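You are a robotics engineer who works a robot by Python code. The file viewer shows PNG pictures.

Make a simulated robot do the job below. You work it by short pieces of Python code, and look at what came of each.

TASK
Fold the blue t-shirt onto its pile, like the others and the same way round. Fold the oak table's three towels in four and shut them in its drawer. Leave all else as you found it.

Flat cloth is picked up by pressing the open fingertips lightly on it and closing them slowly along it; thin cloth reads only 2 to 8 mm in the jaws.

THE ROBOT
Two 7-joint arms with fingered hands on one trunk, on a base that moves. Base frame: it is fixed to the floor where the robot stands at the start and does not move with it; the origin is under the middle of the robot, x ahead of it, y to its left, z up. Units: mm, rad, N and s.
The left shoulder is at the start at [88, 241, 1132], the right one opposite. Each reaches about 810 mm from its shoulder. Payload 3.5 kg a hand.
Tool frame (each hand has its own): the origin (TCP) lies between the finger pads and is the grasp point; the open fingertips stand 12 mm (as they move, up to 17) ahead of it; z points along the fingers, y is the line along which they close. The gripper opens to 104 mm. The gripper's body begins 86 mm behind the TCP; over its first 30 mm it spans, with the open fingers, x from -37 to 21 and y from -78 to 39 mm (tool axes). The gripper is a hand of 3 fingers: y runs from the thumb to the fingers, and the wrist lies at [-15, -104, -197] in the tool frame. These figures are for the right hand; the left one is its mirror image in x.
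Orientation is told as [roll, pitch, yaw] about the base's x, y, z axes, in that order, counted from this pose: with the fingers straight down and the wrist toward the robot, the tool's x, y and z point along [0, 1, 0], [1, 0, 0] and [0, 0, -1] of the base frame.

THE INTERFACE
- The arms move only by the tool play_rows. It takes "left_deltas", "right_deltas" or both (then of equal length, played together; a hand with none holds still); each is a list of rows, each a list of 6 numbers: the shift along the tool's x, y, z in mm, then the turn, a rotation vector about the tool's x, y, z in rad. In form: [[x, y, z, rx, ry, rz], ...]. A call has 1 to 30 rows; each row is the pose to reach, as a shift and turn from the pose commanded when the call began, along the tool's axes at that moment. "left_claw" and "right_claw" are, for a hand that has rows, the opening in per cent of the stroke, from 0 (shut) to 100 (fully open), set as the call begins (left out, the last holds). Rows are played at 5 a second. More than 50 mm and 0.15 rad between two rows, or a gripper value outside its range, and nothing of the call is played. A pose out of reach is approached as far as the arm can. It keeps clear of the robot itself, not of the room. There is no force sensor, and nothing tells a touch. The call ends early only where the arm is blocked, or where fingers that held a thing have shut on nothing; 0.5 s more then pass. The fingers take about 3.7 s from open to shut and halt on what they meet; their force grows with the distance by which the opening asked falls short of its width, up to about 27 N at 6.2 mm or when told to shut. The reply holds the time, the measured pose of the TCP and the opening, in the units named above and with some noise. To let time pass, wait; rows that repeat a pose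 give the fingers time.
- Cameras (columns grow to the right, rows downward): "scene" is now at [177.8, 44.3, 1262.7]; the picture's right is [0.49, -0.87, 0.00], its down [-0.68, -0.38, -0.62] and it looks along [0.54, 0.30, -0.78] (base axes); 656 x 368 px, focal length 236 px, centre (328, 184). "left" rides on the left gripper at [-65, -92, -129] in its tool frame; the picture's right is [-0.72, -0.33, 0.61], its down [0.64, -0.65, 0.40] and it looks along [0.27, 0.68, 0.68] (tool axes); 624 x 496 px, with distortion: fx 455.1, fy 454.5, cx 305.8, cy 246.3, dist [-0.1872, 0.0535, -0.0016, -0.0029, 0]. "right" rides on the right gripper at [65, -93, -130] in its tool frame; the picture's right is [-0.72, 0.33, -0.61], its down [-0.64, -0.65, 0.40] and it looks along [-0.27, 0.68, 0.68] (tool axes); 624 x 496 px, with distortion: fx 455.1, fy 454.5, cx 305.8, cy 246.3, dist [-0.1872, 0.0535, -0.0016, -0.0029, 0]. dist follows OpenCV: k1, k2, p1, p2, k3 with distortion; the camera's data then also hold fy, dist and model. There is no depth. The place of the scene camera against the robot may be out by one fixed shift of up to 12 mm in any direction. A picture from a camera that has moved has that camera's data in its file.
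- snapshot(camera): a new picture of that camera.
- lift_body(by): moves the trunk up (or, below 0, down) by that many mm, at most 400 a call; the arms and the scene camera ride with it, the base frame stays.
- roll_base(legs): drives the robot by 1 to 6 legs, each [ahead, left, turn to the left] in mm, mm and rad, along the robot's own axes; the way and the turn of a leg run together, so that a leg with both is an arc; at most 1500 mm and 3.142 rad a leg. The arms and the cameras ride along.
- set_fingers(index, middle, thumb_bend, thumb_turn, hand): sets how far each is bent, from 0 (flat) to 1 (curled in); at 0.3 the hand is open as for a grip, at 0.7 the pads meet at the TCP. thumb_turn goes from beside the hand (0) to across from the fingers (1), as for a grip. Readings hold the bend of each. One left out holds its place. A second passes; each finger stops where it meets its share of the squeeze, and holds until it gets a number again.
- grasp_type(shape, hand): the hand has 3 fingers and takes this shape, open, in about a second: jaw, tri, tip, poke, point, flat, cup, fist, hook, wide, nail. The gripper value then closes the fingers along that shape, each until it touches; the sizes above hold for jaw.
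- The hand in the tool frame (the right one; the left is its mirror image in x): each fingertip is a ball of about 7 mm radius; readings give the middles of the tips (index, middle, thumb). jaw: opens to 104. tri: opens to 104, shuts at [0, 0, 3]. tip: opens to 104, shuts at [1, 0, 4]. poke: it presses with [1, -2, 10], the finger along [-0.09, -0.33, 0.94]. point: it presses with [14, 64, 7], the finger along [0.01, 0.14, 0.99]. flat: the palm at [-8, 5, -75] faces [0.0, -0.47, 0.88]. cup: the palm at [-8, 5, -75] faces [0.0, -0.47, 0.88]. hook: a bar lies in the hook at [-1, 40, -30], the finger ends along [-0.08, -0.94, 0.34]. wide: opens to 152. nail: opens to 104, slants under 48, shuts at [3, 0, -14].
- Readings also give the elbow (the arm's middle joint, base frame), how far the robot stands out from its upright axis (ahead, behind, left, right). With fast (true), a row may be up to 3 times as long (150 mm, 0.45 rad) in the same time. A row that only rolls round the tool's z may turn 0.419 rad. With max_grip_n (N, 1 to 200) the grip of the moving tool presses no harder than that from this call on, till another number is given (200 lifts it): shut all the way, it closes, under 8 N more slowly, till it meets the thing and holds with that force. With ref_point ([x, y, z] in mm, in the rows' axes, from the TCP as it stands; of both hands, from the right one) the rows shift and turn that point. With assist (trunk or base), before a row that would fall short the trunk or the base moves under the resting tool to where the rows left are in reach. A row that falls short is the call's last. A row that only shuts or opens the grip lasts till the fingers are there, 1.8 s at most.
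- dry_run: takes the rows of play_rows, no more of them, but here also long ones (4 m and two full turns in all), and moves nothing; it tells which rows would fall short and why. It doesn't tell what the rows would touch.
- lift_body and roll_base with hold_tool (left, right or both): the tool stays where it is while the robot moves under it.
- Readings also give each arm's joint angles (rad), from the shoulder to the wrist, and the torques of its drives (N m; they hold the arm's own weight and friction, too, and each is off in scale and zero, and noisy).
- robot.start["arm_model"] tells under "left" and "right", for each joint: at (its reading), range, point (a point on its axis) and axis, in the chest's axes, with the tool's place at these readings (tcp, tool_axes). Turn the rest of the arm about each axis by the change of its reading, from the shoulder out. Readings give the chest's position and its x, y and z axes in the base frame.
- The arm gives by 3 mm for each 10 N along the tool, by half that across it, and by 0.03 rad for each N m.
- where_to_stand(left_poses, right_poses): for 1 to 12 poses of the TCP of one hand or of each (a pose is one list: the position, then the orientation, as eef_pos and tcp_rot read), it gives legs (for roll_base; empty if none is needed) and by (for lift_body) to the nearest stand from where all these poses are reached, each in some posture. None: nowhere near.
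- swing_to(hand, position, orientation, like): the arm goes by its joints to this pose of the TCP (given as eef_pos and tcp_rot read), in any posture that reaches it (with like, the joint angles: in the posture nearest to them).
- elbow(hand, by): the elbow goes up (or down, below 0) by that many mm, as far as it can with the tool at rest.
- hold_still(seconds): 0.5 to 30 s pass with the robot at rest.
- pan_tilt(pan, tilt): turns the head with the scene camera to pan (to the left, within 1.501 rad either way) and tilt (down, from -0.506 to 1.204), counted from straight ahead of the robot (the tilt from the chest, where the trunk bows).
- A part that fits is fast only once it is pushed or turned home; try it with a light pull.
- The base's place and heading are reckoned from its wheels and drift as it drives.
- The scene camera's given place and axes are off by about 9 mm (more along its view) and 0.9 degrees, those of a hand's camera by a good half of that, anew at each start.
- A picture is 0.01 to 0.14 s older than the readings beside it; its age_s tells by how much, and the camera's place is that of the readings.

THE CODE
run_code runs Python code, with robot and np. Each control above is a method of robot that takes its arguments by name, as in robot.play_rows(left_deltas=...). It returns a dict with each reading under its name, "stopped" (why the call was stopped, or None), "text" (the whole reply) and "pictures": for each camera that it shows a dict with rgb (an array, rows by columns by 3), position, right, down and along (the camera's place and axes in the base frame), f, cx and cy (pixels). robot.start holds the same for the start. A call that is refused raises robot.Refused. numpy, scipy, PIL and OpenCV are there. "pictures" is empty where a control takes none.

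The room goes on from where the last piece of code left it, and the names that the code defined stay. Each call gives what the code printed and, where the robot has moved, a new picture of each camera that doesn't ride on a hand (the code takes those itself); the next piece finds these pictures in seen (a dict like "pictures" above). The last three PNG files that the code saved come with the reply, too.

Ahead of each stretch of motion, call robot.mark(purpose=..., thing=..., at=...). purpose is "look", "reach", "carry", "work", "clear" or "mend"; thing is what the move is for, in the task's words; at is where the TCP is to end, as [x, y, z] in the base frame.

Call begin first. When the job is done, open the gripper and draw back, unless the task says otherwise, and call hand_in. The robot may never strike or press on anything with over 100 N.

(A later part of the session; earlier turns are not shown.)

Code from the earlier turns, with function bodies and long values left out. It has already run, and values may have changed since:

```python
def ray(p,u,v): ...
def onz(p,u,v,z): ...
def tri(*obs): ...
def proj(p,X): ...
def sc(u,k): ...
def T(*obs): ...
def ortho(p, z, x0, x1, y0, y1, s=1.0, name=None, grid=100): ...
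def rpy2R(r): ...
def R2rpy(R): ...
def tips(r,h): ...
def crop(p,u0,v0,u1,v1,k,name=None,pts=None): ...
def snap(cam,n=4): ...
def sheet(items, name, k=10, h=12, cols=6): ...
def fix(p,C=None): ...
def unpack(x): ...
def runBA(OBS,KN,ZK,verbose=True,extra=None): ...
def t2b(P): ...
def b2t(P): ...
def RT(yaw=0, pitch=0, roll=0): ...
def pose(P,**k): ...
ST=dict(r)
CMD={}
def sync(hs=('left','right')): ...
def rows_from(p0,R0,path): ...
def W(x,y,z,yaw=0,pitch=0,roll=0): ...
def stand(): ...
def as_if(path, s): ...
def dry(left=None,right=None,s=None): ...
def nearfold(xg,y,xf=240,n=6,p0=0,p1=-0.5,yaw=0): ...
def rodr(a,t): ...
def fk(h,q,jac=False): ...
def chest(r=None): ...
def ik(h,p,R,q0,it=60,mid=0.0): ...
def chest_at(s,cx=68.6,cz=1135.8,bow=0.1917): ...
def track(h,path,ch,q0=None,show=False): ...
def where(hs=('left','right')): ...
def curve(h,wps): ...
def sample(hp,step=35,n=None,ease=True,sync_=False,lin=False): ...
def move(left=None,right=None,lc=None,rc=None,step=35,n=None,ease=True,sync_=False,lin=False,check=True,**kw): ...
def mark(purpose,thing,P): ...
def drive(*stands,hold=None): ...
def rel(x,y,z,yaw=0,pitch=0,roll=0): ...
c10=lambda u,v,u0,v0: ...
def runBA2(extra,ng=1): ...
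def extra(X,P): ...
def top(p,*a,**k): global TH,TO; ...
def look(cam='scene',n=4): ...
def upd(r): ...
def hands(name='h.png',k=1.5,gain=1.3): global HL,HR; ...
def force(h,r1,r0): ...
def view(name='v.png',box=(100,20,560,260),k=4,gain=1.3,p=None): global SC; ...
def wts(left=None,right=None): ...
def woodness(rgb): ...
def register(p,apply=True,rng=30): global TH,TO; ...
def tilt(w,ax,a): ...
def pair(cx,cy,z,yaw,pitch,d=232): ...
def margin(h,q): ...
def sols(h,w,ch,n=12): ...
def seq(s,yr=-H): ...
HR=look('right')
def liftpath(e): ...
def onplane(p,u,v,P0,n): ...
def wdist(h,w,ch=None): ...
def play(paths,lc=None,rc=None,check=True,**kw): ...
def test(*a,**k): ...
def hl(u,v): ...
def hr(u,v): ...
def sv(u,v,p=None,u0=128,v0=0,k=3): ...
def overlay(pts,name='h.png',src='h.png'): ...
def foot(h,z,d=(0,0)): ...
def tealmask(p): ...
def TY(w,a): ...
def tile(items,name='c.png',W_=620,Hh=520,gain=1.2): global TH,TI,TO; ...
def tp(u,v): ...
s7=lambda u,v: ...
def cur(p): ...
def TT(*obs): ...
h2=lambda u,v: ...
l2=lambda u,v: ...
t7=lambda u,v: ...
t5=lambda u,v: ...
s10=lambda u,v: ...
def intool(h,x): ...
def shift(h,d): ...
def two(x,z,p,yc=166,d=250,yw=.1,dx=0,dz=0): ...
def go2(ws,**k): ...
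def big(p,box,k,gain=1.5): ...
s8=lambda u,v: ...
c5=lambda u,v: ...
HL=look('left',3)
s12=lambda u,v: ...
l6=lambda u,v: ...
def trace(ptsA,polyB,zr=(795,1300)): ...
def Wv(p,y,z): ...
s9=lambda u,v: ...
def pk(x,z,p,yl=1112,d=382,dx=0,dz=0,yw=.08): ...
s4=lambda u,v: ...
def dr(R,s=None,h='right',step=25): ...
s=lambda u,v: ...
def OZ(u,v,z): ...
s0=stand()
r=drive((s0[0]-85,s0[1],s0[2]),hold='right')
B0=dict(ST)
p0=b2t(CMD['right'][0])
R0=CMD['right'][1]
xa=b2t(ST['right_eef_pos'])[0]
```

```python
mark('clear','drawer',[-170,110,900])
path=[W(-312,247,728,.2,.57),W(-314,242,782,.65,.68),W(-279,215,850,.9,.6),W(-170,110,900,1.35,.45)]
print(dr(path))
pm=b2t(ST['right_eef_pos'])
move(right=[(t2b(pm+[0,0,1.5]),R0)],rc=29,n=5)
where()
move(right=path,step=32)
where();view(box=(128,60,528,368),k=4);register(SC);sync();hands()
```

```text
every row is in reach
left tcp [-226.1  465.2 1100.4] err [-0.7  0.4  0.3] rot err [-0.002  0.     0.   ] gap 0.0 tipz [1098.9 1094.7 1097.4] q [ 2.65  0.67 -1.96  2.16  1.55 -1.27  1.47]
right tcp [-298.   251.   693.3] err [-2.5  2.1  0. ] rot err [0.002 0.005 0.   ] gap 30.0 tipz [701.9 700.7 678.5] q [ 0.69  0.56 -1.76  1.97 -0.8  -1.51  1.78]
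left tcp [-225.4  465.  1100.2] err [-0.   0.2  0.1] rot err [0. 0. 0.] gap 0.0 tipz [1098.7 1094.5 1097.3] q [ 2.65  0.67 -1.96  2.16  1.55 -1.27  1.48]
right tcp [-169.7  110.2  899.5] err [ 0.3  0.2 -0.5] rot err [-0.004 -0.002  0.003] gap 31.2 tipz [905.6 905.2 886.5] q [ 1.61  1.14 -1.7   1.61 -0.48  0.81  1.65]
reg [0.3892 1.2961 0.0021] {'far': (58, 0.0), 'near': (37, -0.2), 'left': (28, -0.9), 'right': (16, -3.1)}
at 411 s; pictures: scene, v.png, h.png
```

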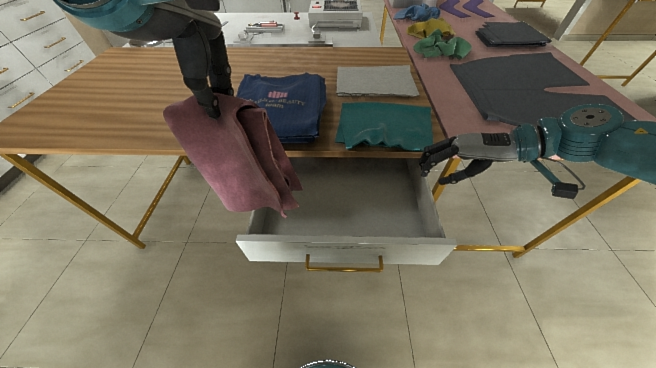

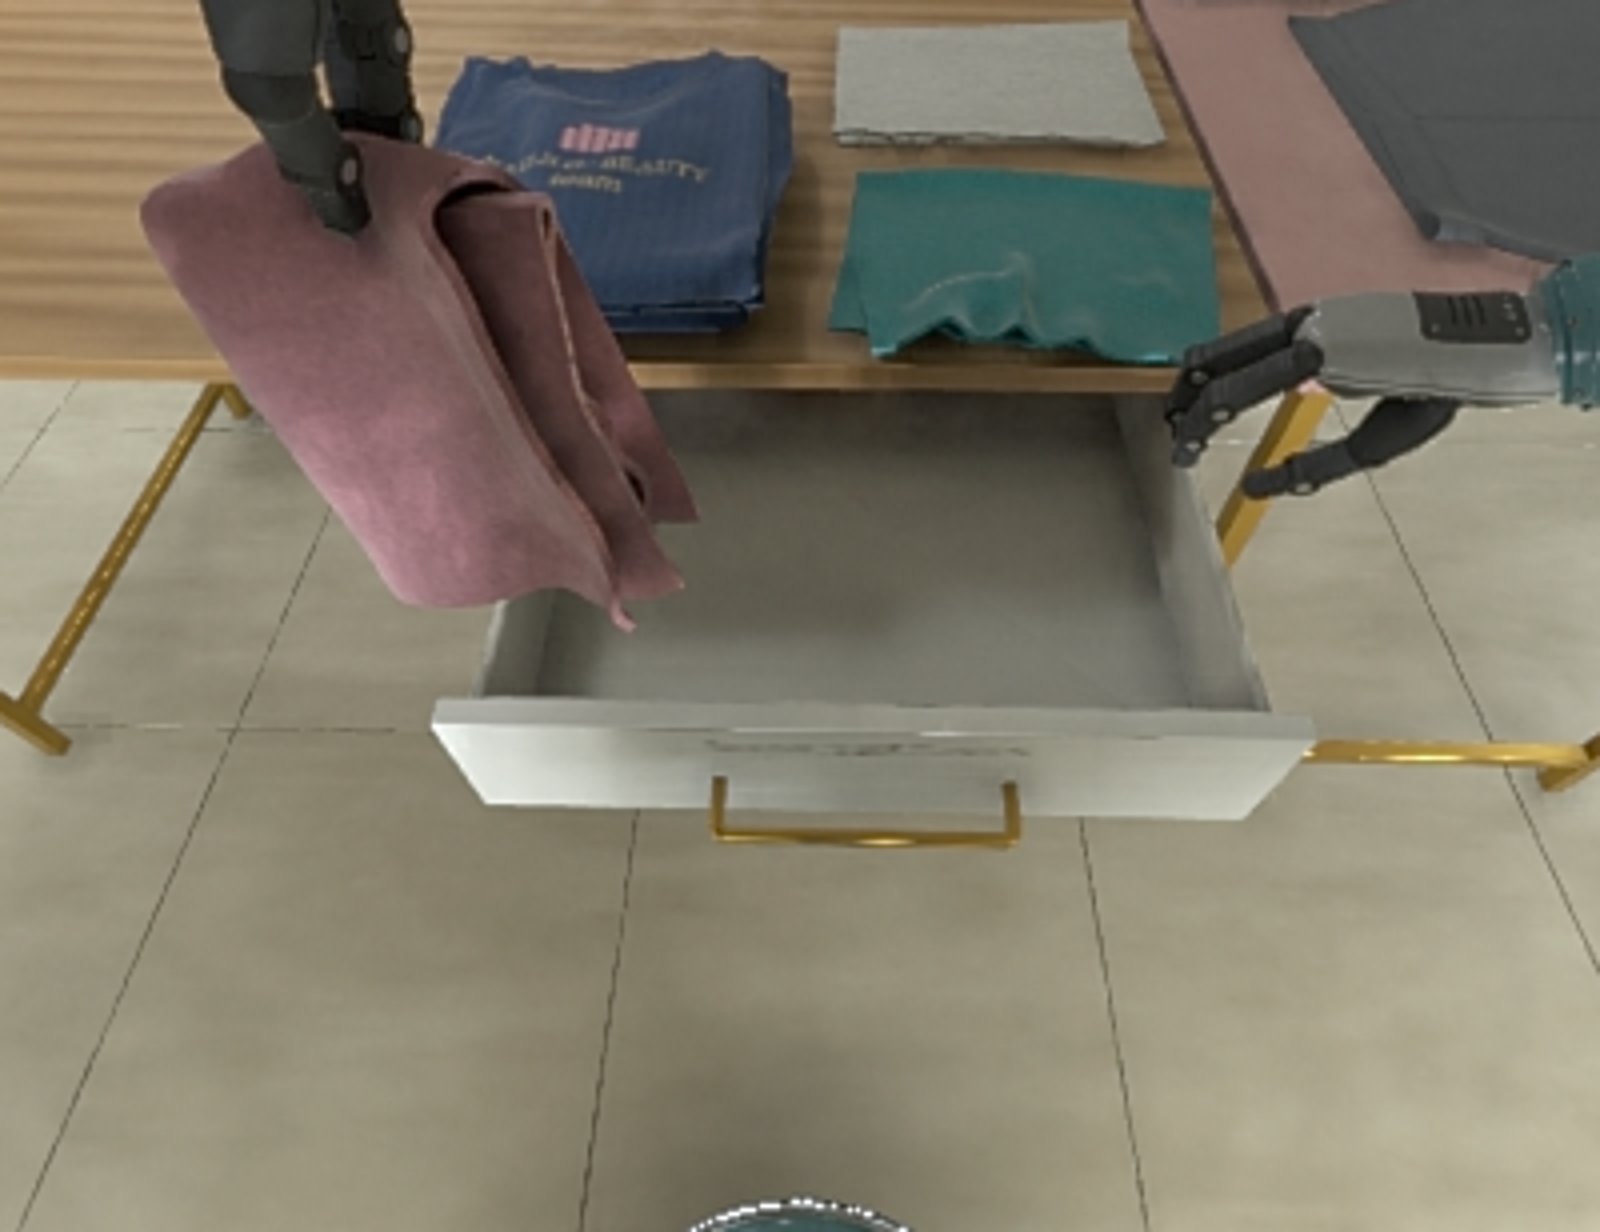

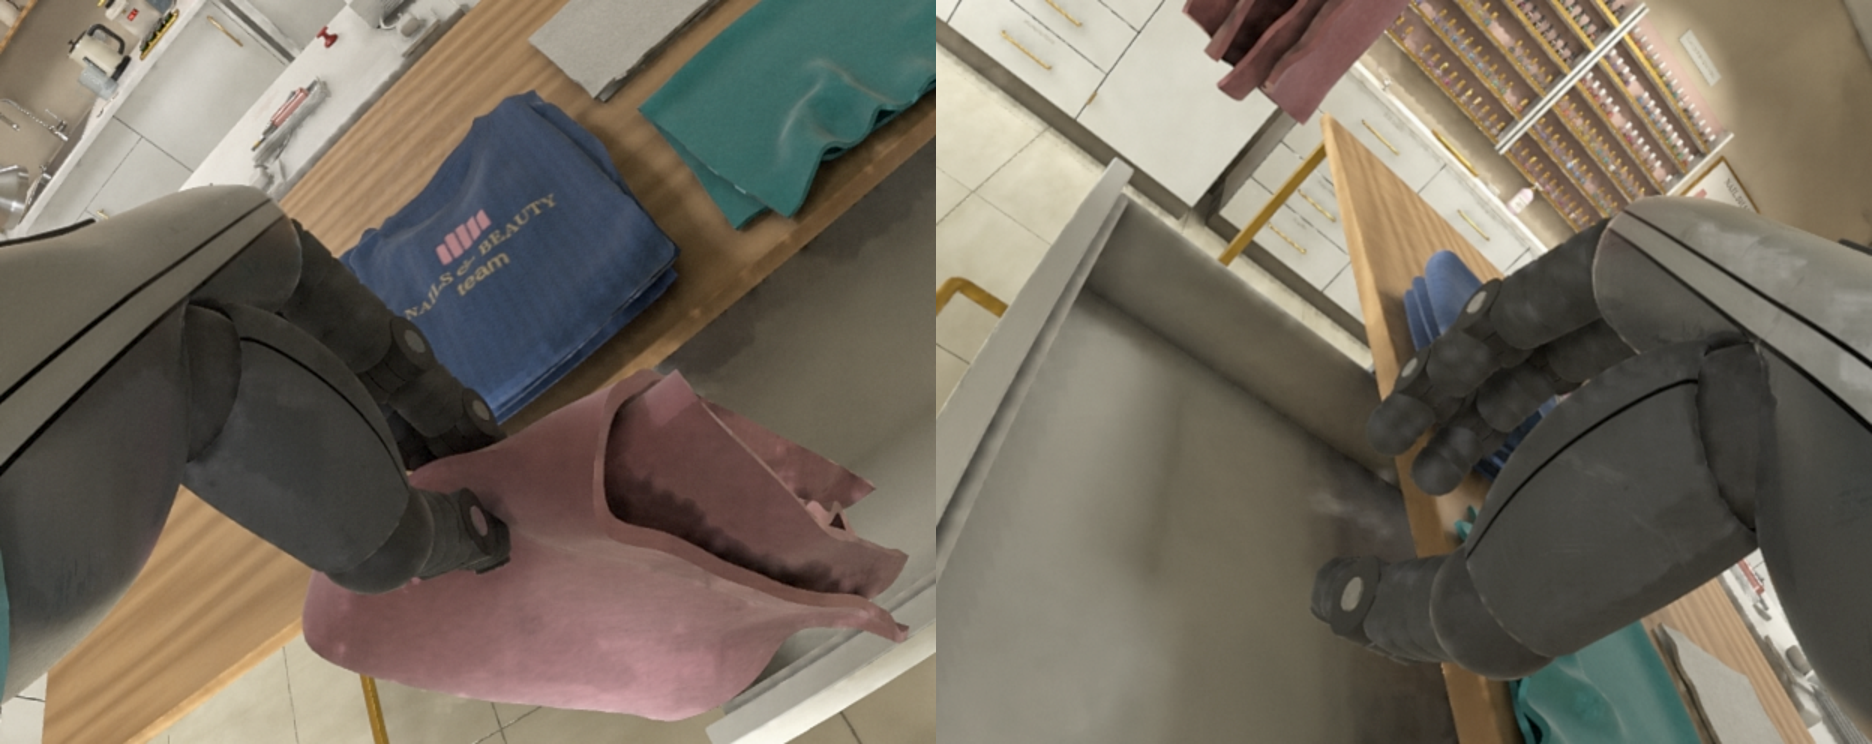

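```python
s=lambda u,v:sv(u,v,None,128,60,4)
print('A',TT(s(630,628),hl(905,632)))
print('B',TT(s(683,586),hl(903,553)),TT(s(683,586),hr(1212,58)),TT(s(683,586),hr(1240,100)))
print('D',TT(s(697,520),hl(872,487),hr(1300,122)))
print('top right',TT(s(548,197),hl(677,372)))
print('left bottom',TT(s(402,602),hl(680,718)))
print('left top',TT(s(145,200),hl(308,600)))
print('front top-left inner corner',TT(s(438,701),hr(1131,170)))
for z in (660,665,670): print(z,b2t(onz(cur(HR),sc(1085-936,1.5),sc(290,1.5),z)).round(),b2t(onz(cur(HR),sc(1370-936,1.5),sc(465,1.5),z)).round())
for z in (750,755,760): print(z,b2t(onz(cur(HR),sc(1126-936,1.5),sc(195,1.5),z)).round(),b2t(onz(cur(HR),sc(1370-936,1.5),sc(373,1.5),z)).round())
print(stand());where()
```

```text
A (array([-282.7,  403.6,  911.4]), [0.4, 0.4])
B (array([-253. ,  384.4,  900.8]), [0.4, 0.4]) (array([-254.9,  384. ,  905.7]), [1.3, 1.3]) (array([-236.2,  387.4,  892.6]), [9.7, 9.7])
D (array([-211.2,  378.3,  906.2]), [6.4, 10.3, 15.6])
top right (array([-241.5,  406.7, 1101. ]), [0.1, 0.1])
left bottom (array([-261.8,  514. ,  897.6]), [2.5, 2.5])
left top (array([-204.4,  563.9, 1073.5]), [3.4, 3.4])
front top-left inner corner (array([-247.1,  544.2,  768.2]), [1.1, 1.1])
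660 [-218.  533.  660.] [123. 550. 660.]
665 [-218.  525.  665.] [117. 541. 665.]
670 [-219.  516.  670.] [111. 532. 670.]
750 [-238.  541.  750.] [ 37. 542. 750.]
755 [-238.  529.  755.] [ 30. 530. 755.]
760 [-239.  516.  760.] [ 23. 517. 760.]
[-691.7075  321.4581    0.0184]
left tcp [-225.5  464.8 1100.2] err [0. 0. 0.] rot err [0. 0. 0.] gap 0.0 tipz [1098.7 1094.5 1097.3] q [ 2.65  0.67 -1.96  2.16  1.55 -1.27  1.48]
right tcp [-170.5  109.9  899.5] err [0. 0. 0.] rot err [0. 0. 0.] gap 31.2 tipz [905.6 905.2 886.5] q [ 1.61  1.14 -1.7   1.61 -0.48  0.81  1.65]
at 411 s; pictures: none, as the robot has not moved
```

```python
P1=[W(-272,462,1020,-.05,.05),W(-280,460,955,-.12,.05),W(-225,454,922,-.17,.03),W(-170,446,880,-.17,.0)]
P2=[W(-120,437,822,-.17,.0),W(-78,430,768,-.17,.03)]
P3=[W(-48,425,722,-.17,.1),W(-26,421,692,-.17,.18)]
print(dr(P1+P2+P3,h='left'))
mark('carry','pink towel',[-26,421,692])
move(left=P1,step=22)
where();view(box=(200,100,440,280),k=6);hands()
```

```text
left hand would fall short: row 9 (row 9: joint 4 at its end (1 is at the shoulder); short by 22.0 mm and 0.017 rad; another posture of the arm reaches the last pose; with assist the robot looks for a place from which the rows are
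['left hand would fall short: row 9 (row 9: joint 4 at its end (1 is at the shoulder); short by 20.0 mm and 0.017 rad; another posture of the arm reaches the last pose; with assist the robot looks for a place from which the rows are in reach)'] {'left': [321, 312, 297, 279, 262, 250, 240, 233, 230, 240, 263, 286, 306, 326, 341, 350, 353]}
Traceback (most recent call last):
  File "code167", line 6, in <module>
    move(left=P1,step=22)
    ~~~~^^^^^^^^^^^^^^^^^
  File "code16", line 59, in move
    return play(sample(hp,step,n,ease,sync_,lin),lc,rc,check,**kw)
  File "code64", line 11, in play
    print([l for l in t.split('\n') if 'fingertips' not in l],{h:[int(wdist(h,pa[i])) for i in idx] for h,pa in paths.items()});raise SystemError('dry run falls short')
                                                                                                                                ^^^^^^^^^^^^^^^^^^^^^^^^^^^^^^^^^^^^^^^^
SystemError: dry run falls short
at 411 s; pictures: scene
```

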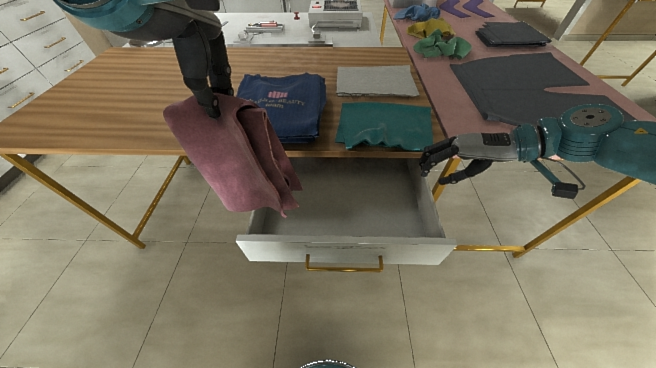

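```python
P1=[W(-255,460,1020,-.02,-.04),W(-270,457,955,-.06,-.14),W(-222,452,922,-.13,-.1),W(-170,446,880,-.17,-.04)]
t=dr(P1+P2+P3,h='left');print(t)
if 'every row' in t:
    move(left=P1,step=22)
    where();view(box=(200,100,440,280),k=6);hands()
```

```text
every row is in reach
left tcp [-170.2  446.4  879.9] err [-0.2  0.4 -0.1] rot err [ 0.004 -0.003 -0.004] gap 0.0 tipz [878.6 874.6 878. ] q [ 2.13  0.54 -2.2   2.01  0.99 -0.92  1.55]
right tcp [-170.7  110.1  899.5] err [-0.3  0.2  0. ] rot err [ 0.002 -0.001  0.002] gap 31.2 tipz [905.6 905.2 886.5] q [ 1.61  1.14 -1.7   1.61 -0.48  0.8   1.66]
at 415 s; pictures: scene, v.png, h.png
```

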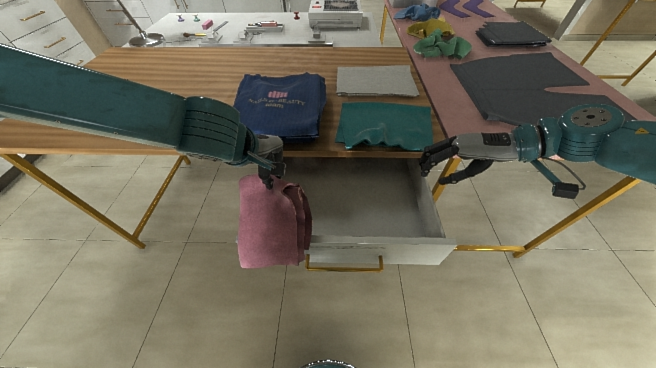

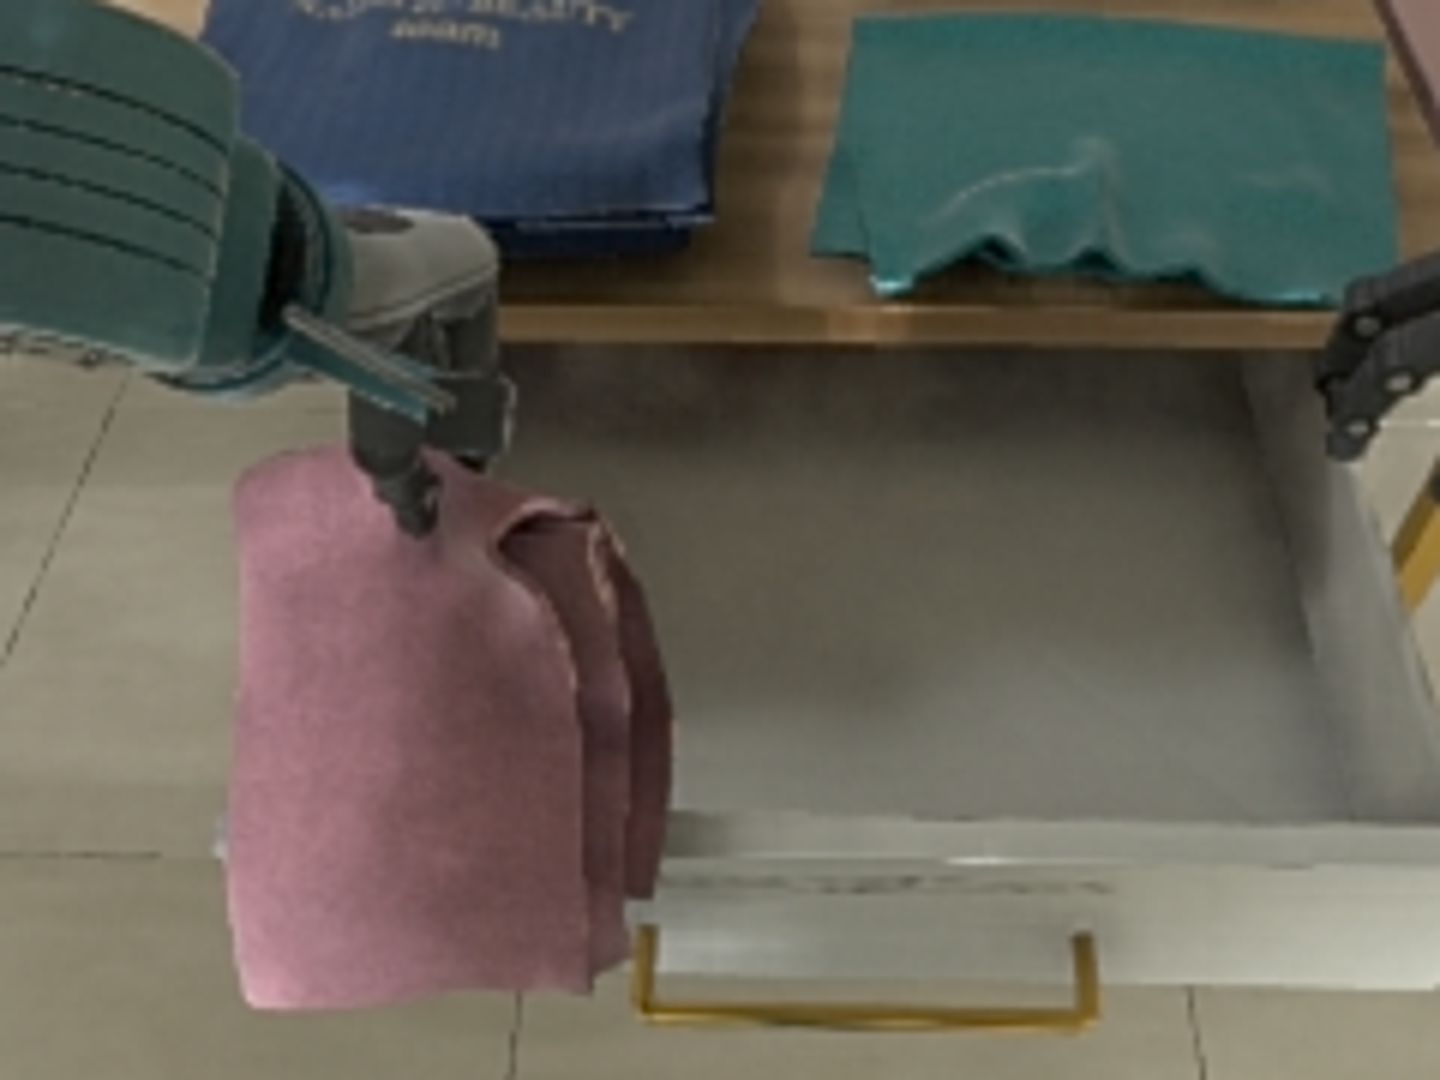

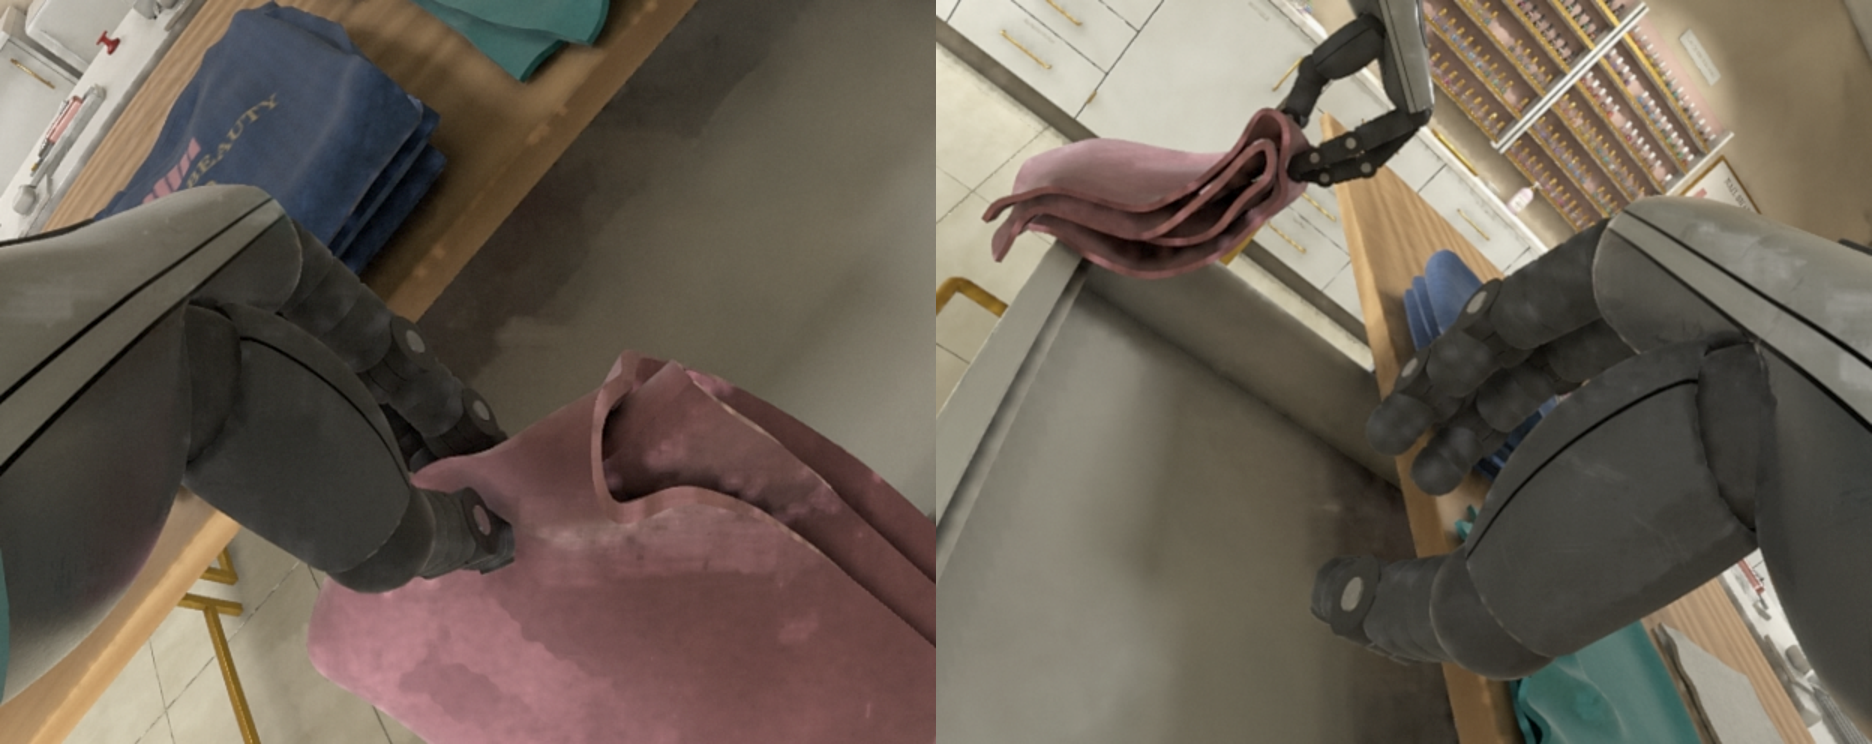

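```python
move(left=[W(-140,415,862,-.08,-.02),W(-105,396,825,-.03,0)],step=16)
where();view(box=(200,100,440,280),k=6);hands()
```

```text
left tcp [-104.5  395.5  824.7] err [ 0.5 -0.5 -0.3] rot err [-0.003 -0.     0.001] gap 0.0 tipz [823.3 818.2 821.2] q [ 1.93  0.28 -2.17  1.63  0.94 -0.93  1.68]
right tcp [-170.7  110.1  899.5] err [-0.3  0.2  0. ] rot err [ 0.002 -0.001  0.002] gap 31.2 tipz [905.6 905.2 886.5] q [ 1.61  1.14 -1.7   1.62 -0.48  0.8   1.66]
at 418 s; pictures: scene, v.png, h.png
```

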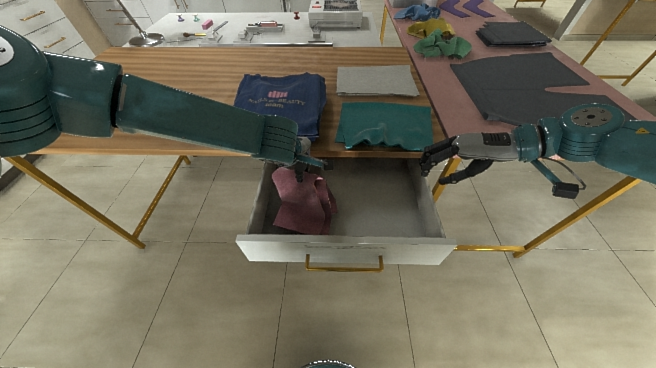

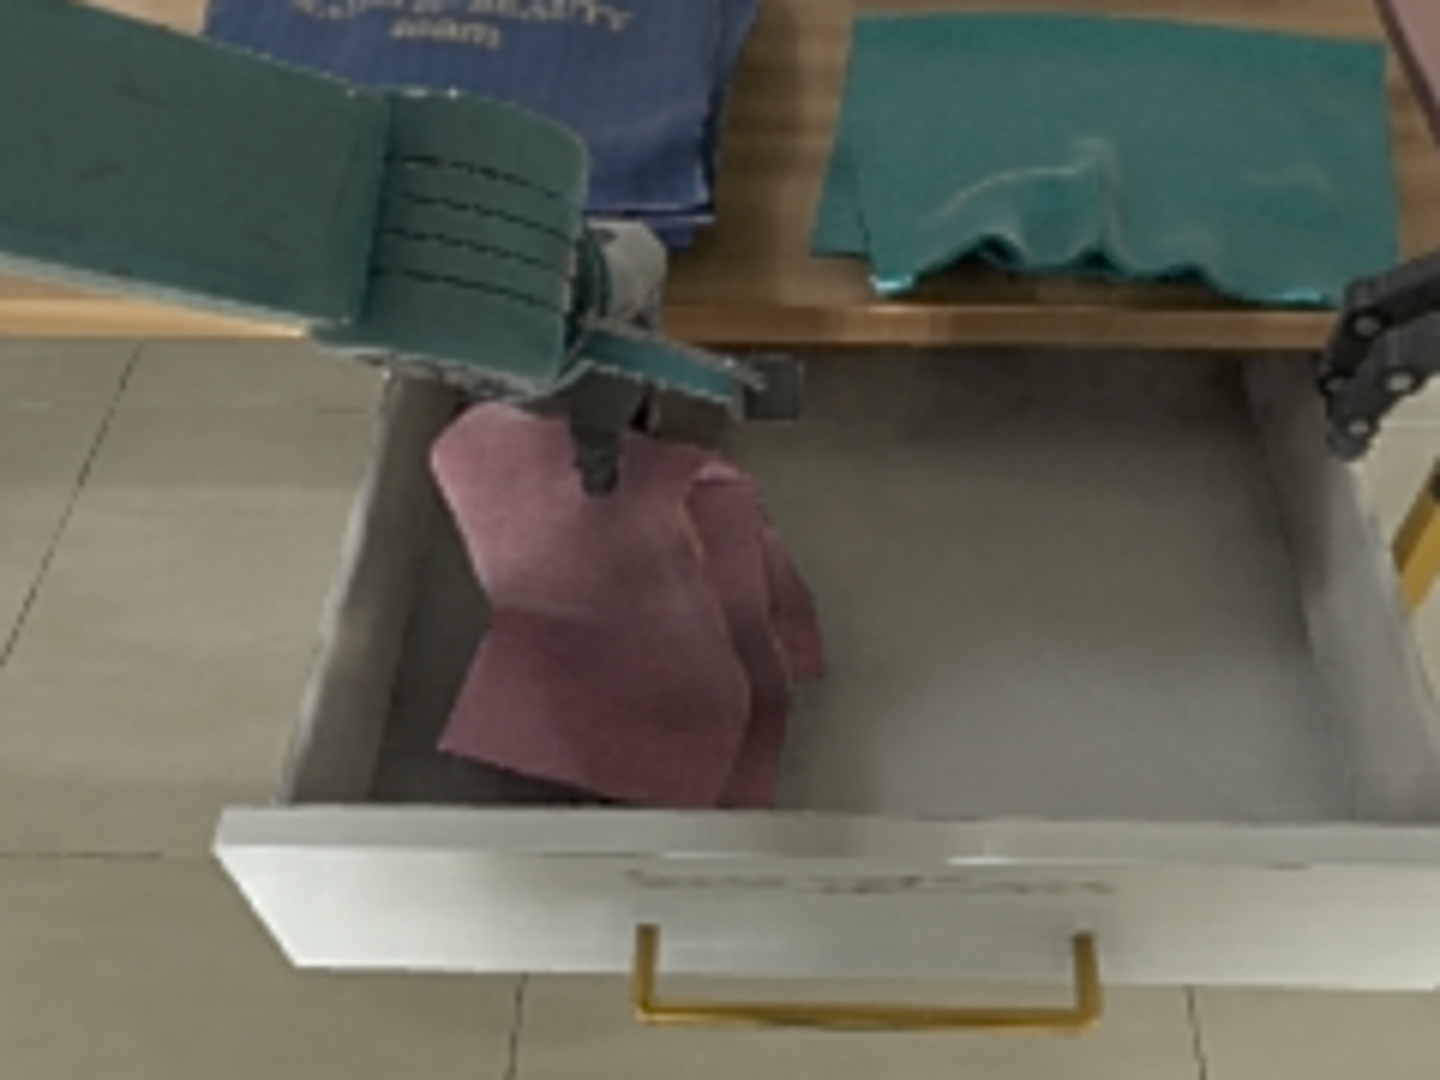

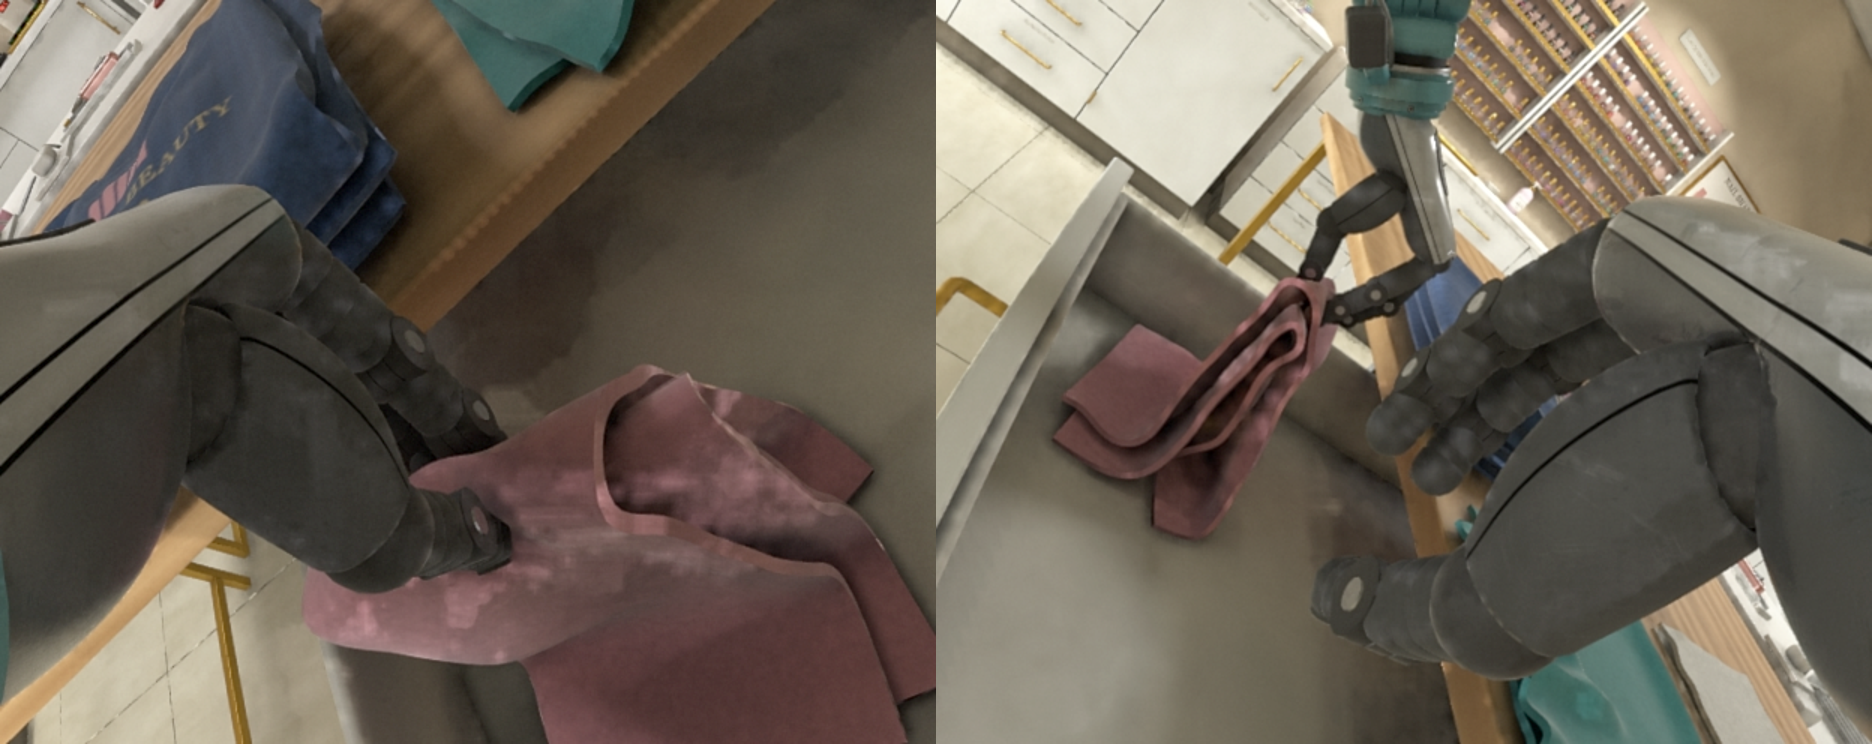

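```python
s=lambda u,v:sv(u,v,None,200,100,6)
print('D',TT(s(824,678),hl(873,470),hr(1152,524)))
print('B',TT(hr(1053,437),hl(935,690)), b2t(onz(cur(HR),sc(1053-936,1.5),sc(437,1.5),672)).round())
print('A',b2t(onz(cur(HR),sc(1063-936,1.5),sc(401,1.5),678)).round())
print('left corner',TT(s(440,747),hr(1140,325)))
print('D bend',b2t(onz(cur(HR),sc(1205-936,1.5),sc(537,1.5),672)).round())
big(HR,(60,160,290,380),5).save('b.png') if big(HR,(60,160,290,380),5) is not None else None
big(HL,(330,200,624,496),4).save('c.png')
```

```text
D (array([-121. ,  307.6,  672.4]), [1.4, 0.7, 1.6])
B (array([-196.9,  342.6,  666.9]), [1.4, 1.4]) [-197.  337.  672.]
A [-201.  365.  678.]
left corner (array([-171. ,  488.4,  685.9]), [1.1, 1.1])
D bend [-79. 321. 672.]
at 418 s; pictures: b.png, c.png
```

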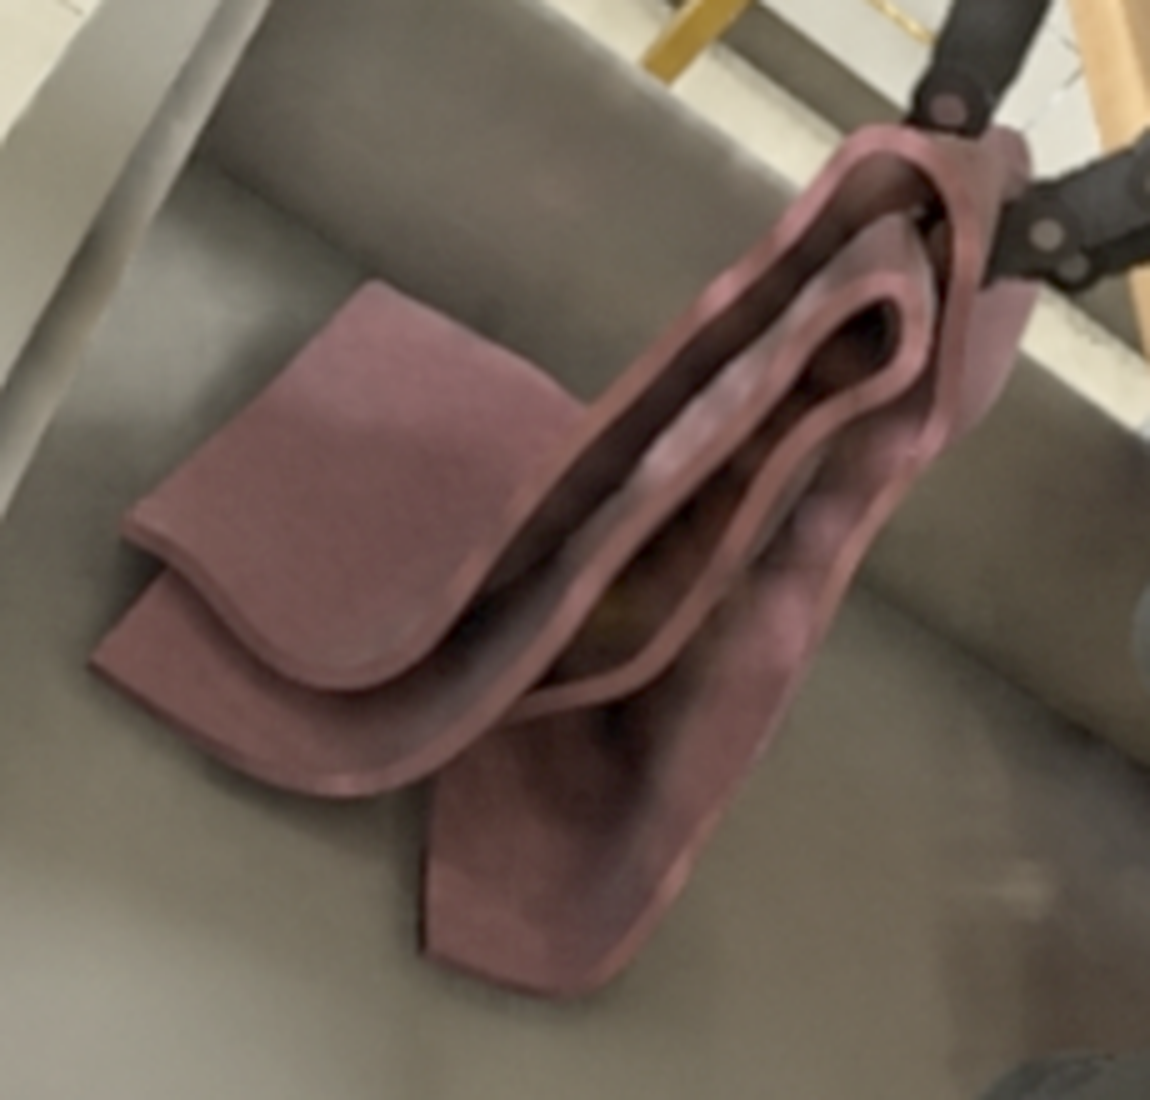

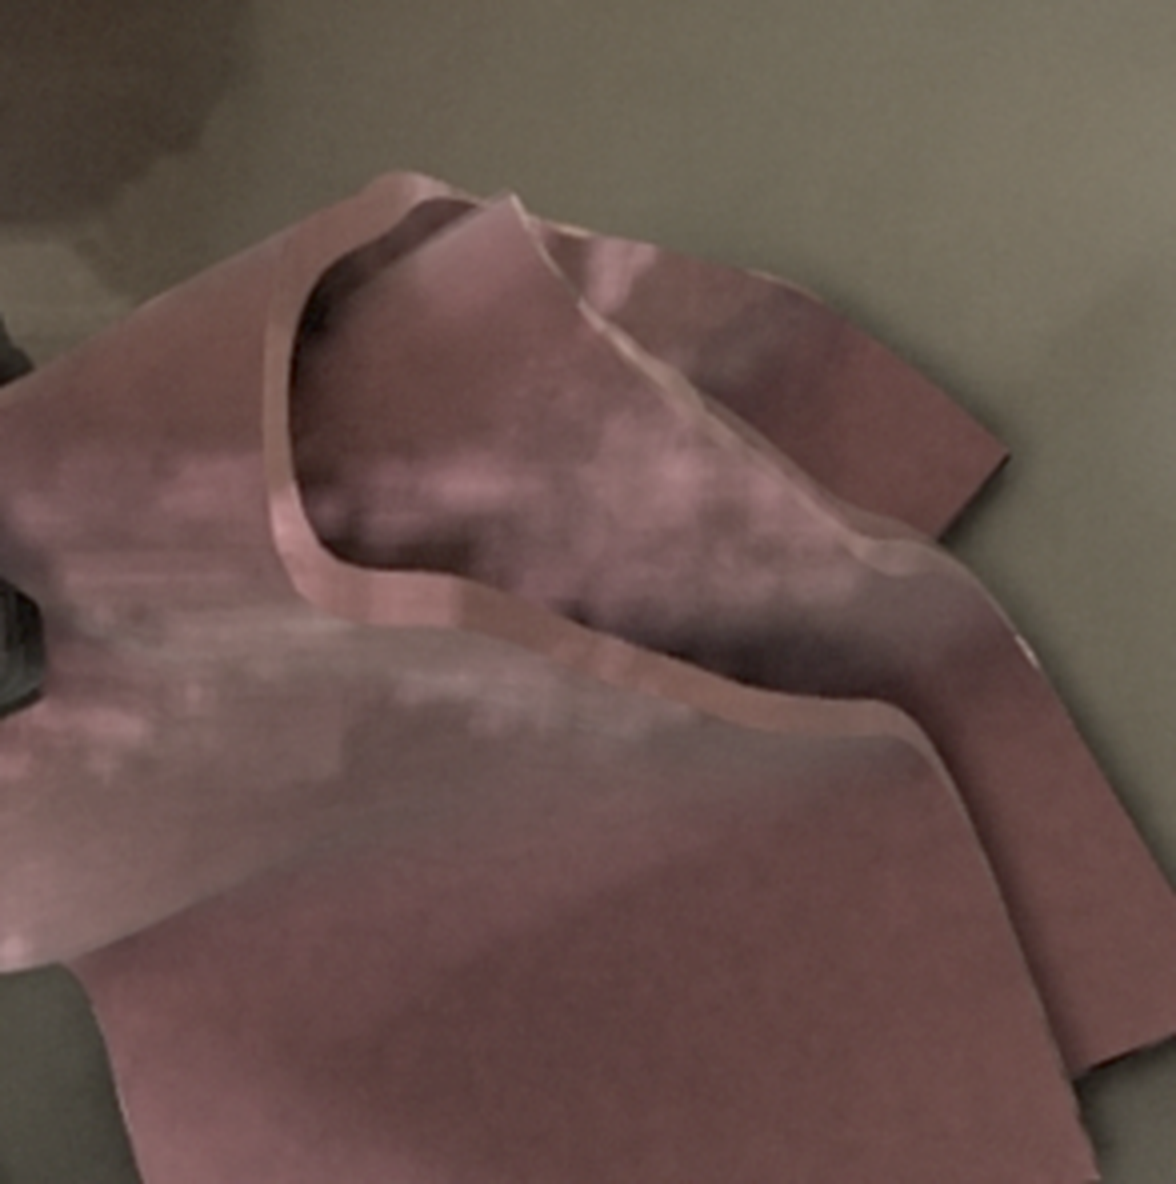

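```python
Q1=[W(-130,404,915,-.06,-.04),W(-205,414,995,-.08,-.1),W(-268,420,985,-.08,-.16),W(-276,421,938,-.1,-.16)]
Q2=[W(-218,421,882,-.12,-.1),W(-168,420,815,-.14,-.05),W(-126,418,757,-.15,0)]
Q3=[W(-82,416,716,-.15,.05),W(-48,414,699,-.15,.12),W(-22,413,692,-.15,.2)]
t=dr(Q1+Q2+Q3,h='left');print(t)
if 'every row' in t:
    mark('mend','pink towel',[-22,413,692])
    move(left=Q1,step=22)
    where();view(box=(200,100,440,280),k=6);hands()
```

```text
every row is in reach
left tcp [-276.3  420.8  938.2] err [-0.3 -0.2  0.2] rot err [ 0.001 -0.    -0.002] gap 0.0 tipz [937.1 933.2 938.2] q [ 2.31  0.52 -2.06  2.3   1.28 -1.14  1.73]
right tcp [-170.7  110.1  899.5] err [-0.3  0.2  0. ] rot err [ 0.002 -0.001  0.002] gap 31.2 tipz [905.6 905.2 886.5] q [ 1.61  1.14 -1.7   1.61 -0.48  0.8   1.66]
at 423 s; pictures: scene, v.png, h.png
```

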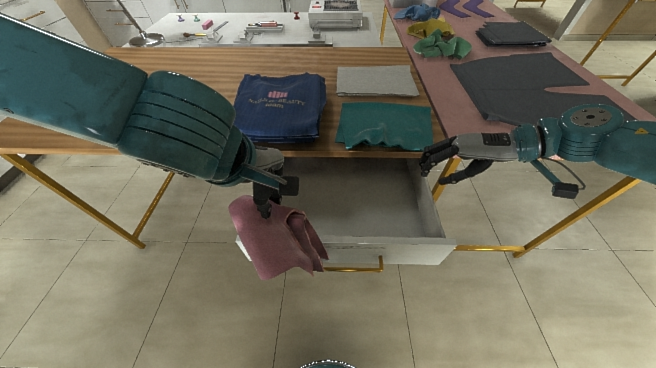

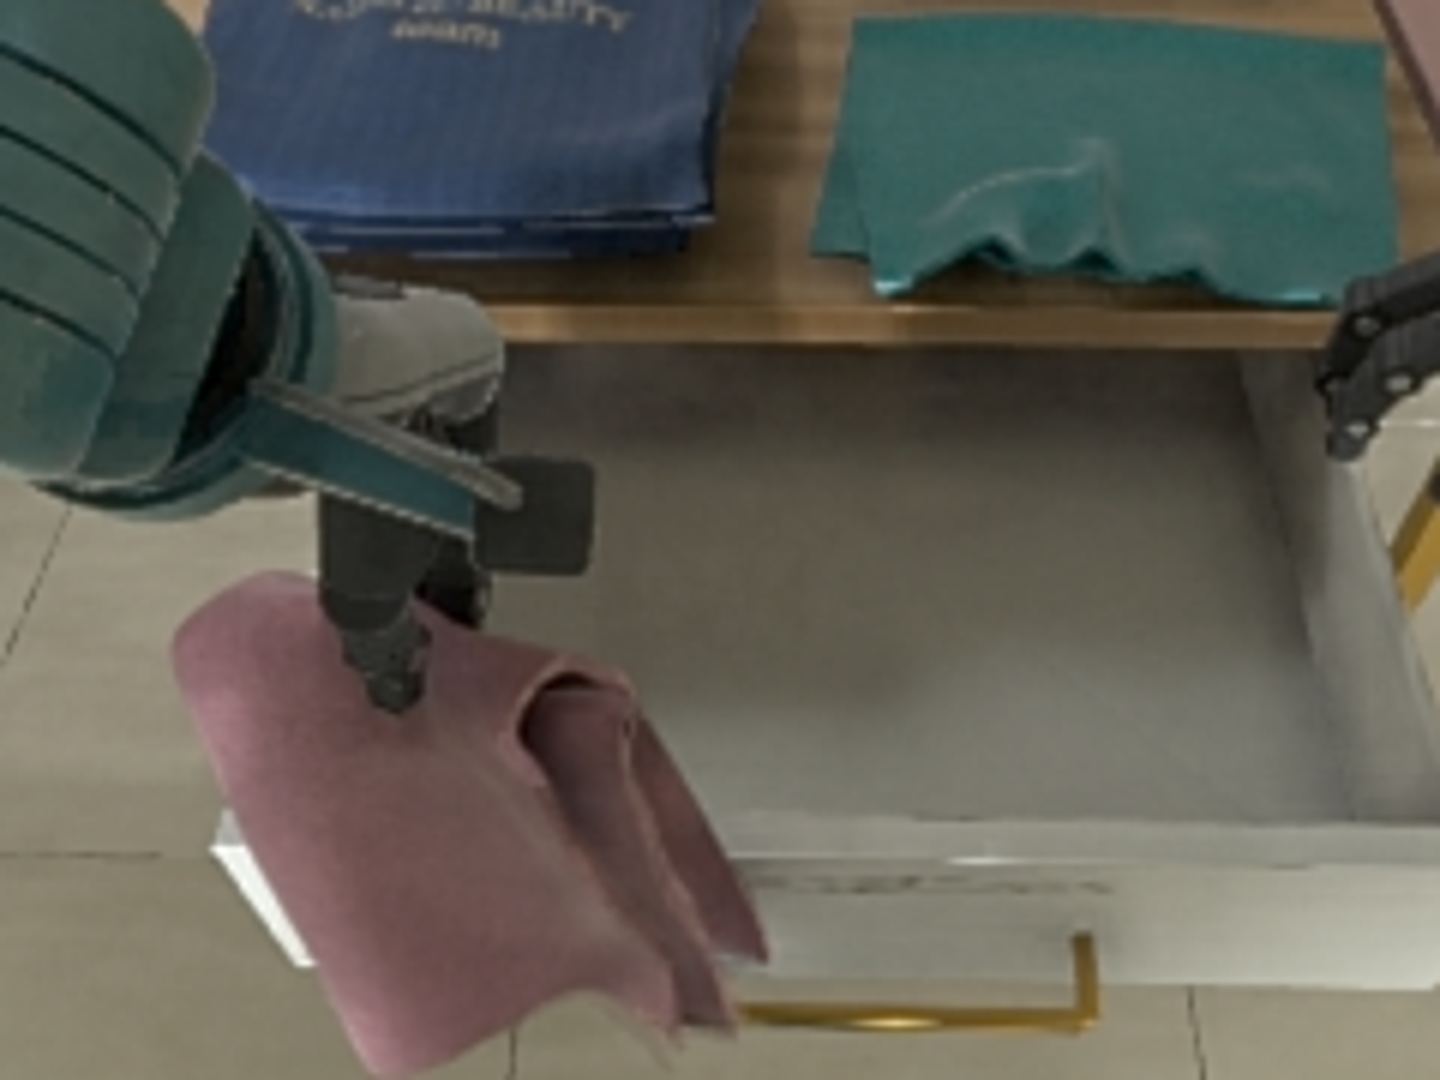

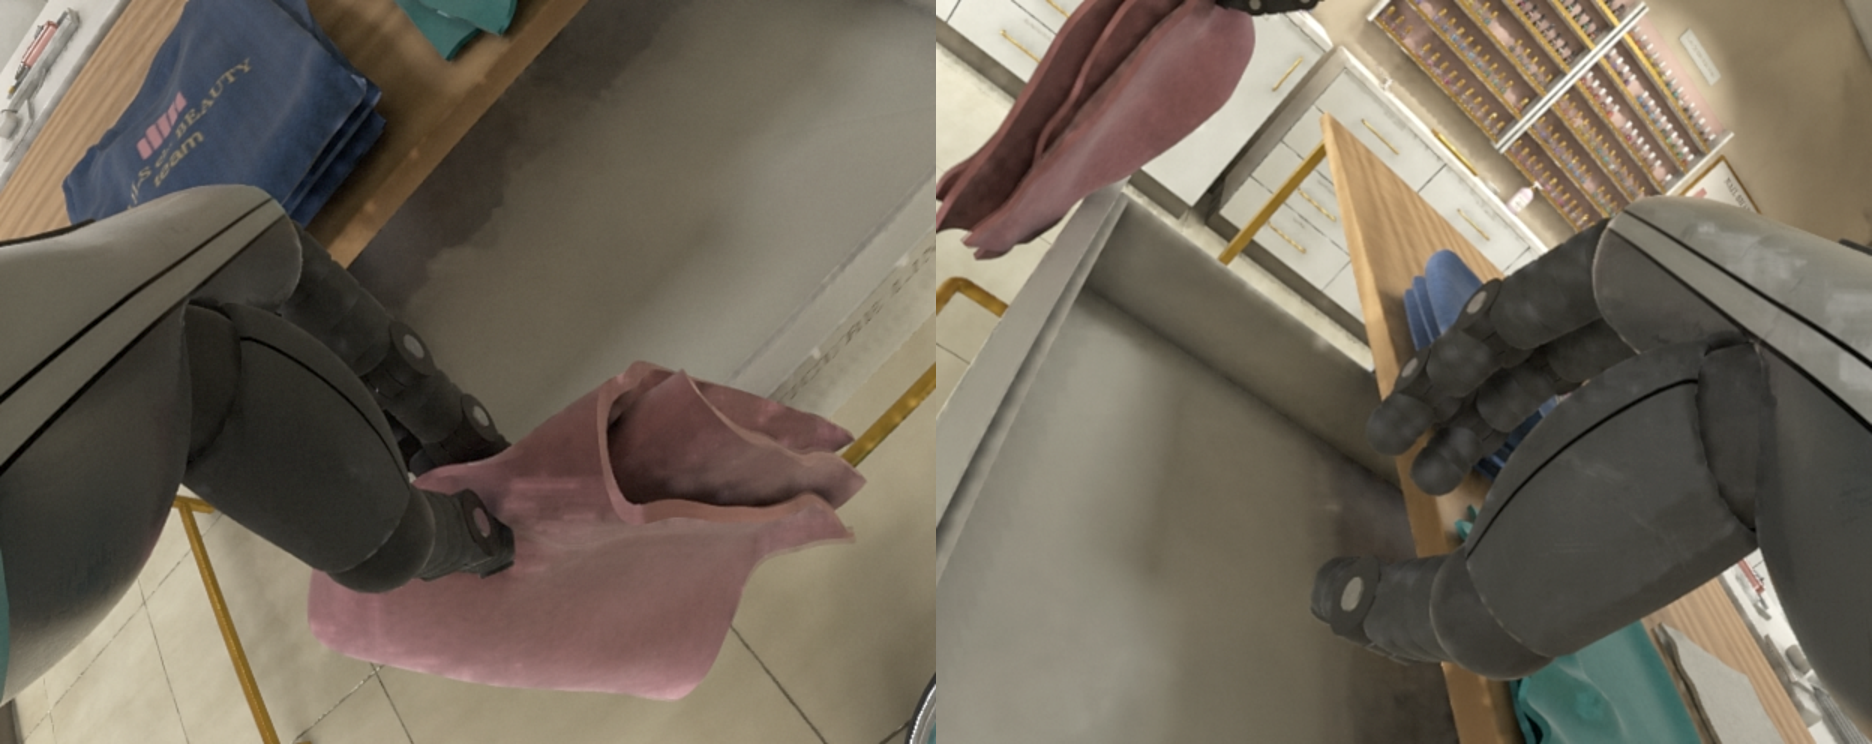

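```python
mark('carry','pink towel',[-22,413,692])
move(left=Q2,step=22)
where();view(box=(200,100,440,280),k=6);hands()
```

```text
left tcp [-125.1  418.2  756.9] err [ 0.9  0.2 -0.1] rot err [ 0.002  0.002 -0.002] gap 0.0 tipz [755.3 750.9 754. ] q [ 1.76  0.36 -2.18  1.64  0.7  -0.84  1.66]
right tcp [-170.6  110.   899.5] err [-0.2  0.2  0. ] rot err [ 0.002 -0.001  0.002] gap 31.2 tipz [905.6 905.2 886.5] q [ 1.61  1.14 -1.7   1.61 -0.48  0.8   1.66]
at 426 s; pictures: scene, v.png, h.png
```

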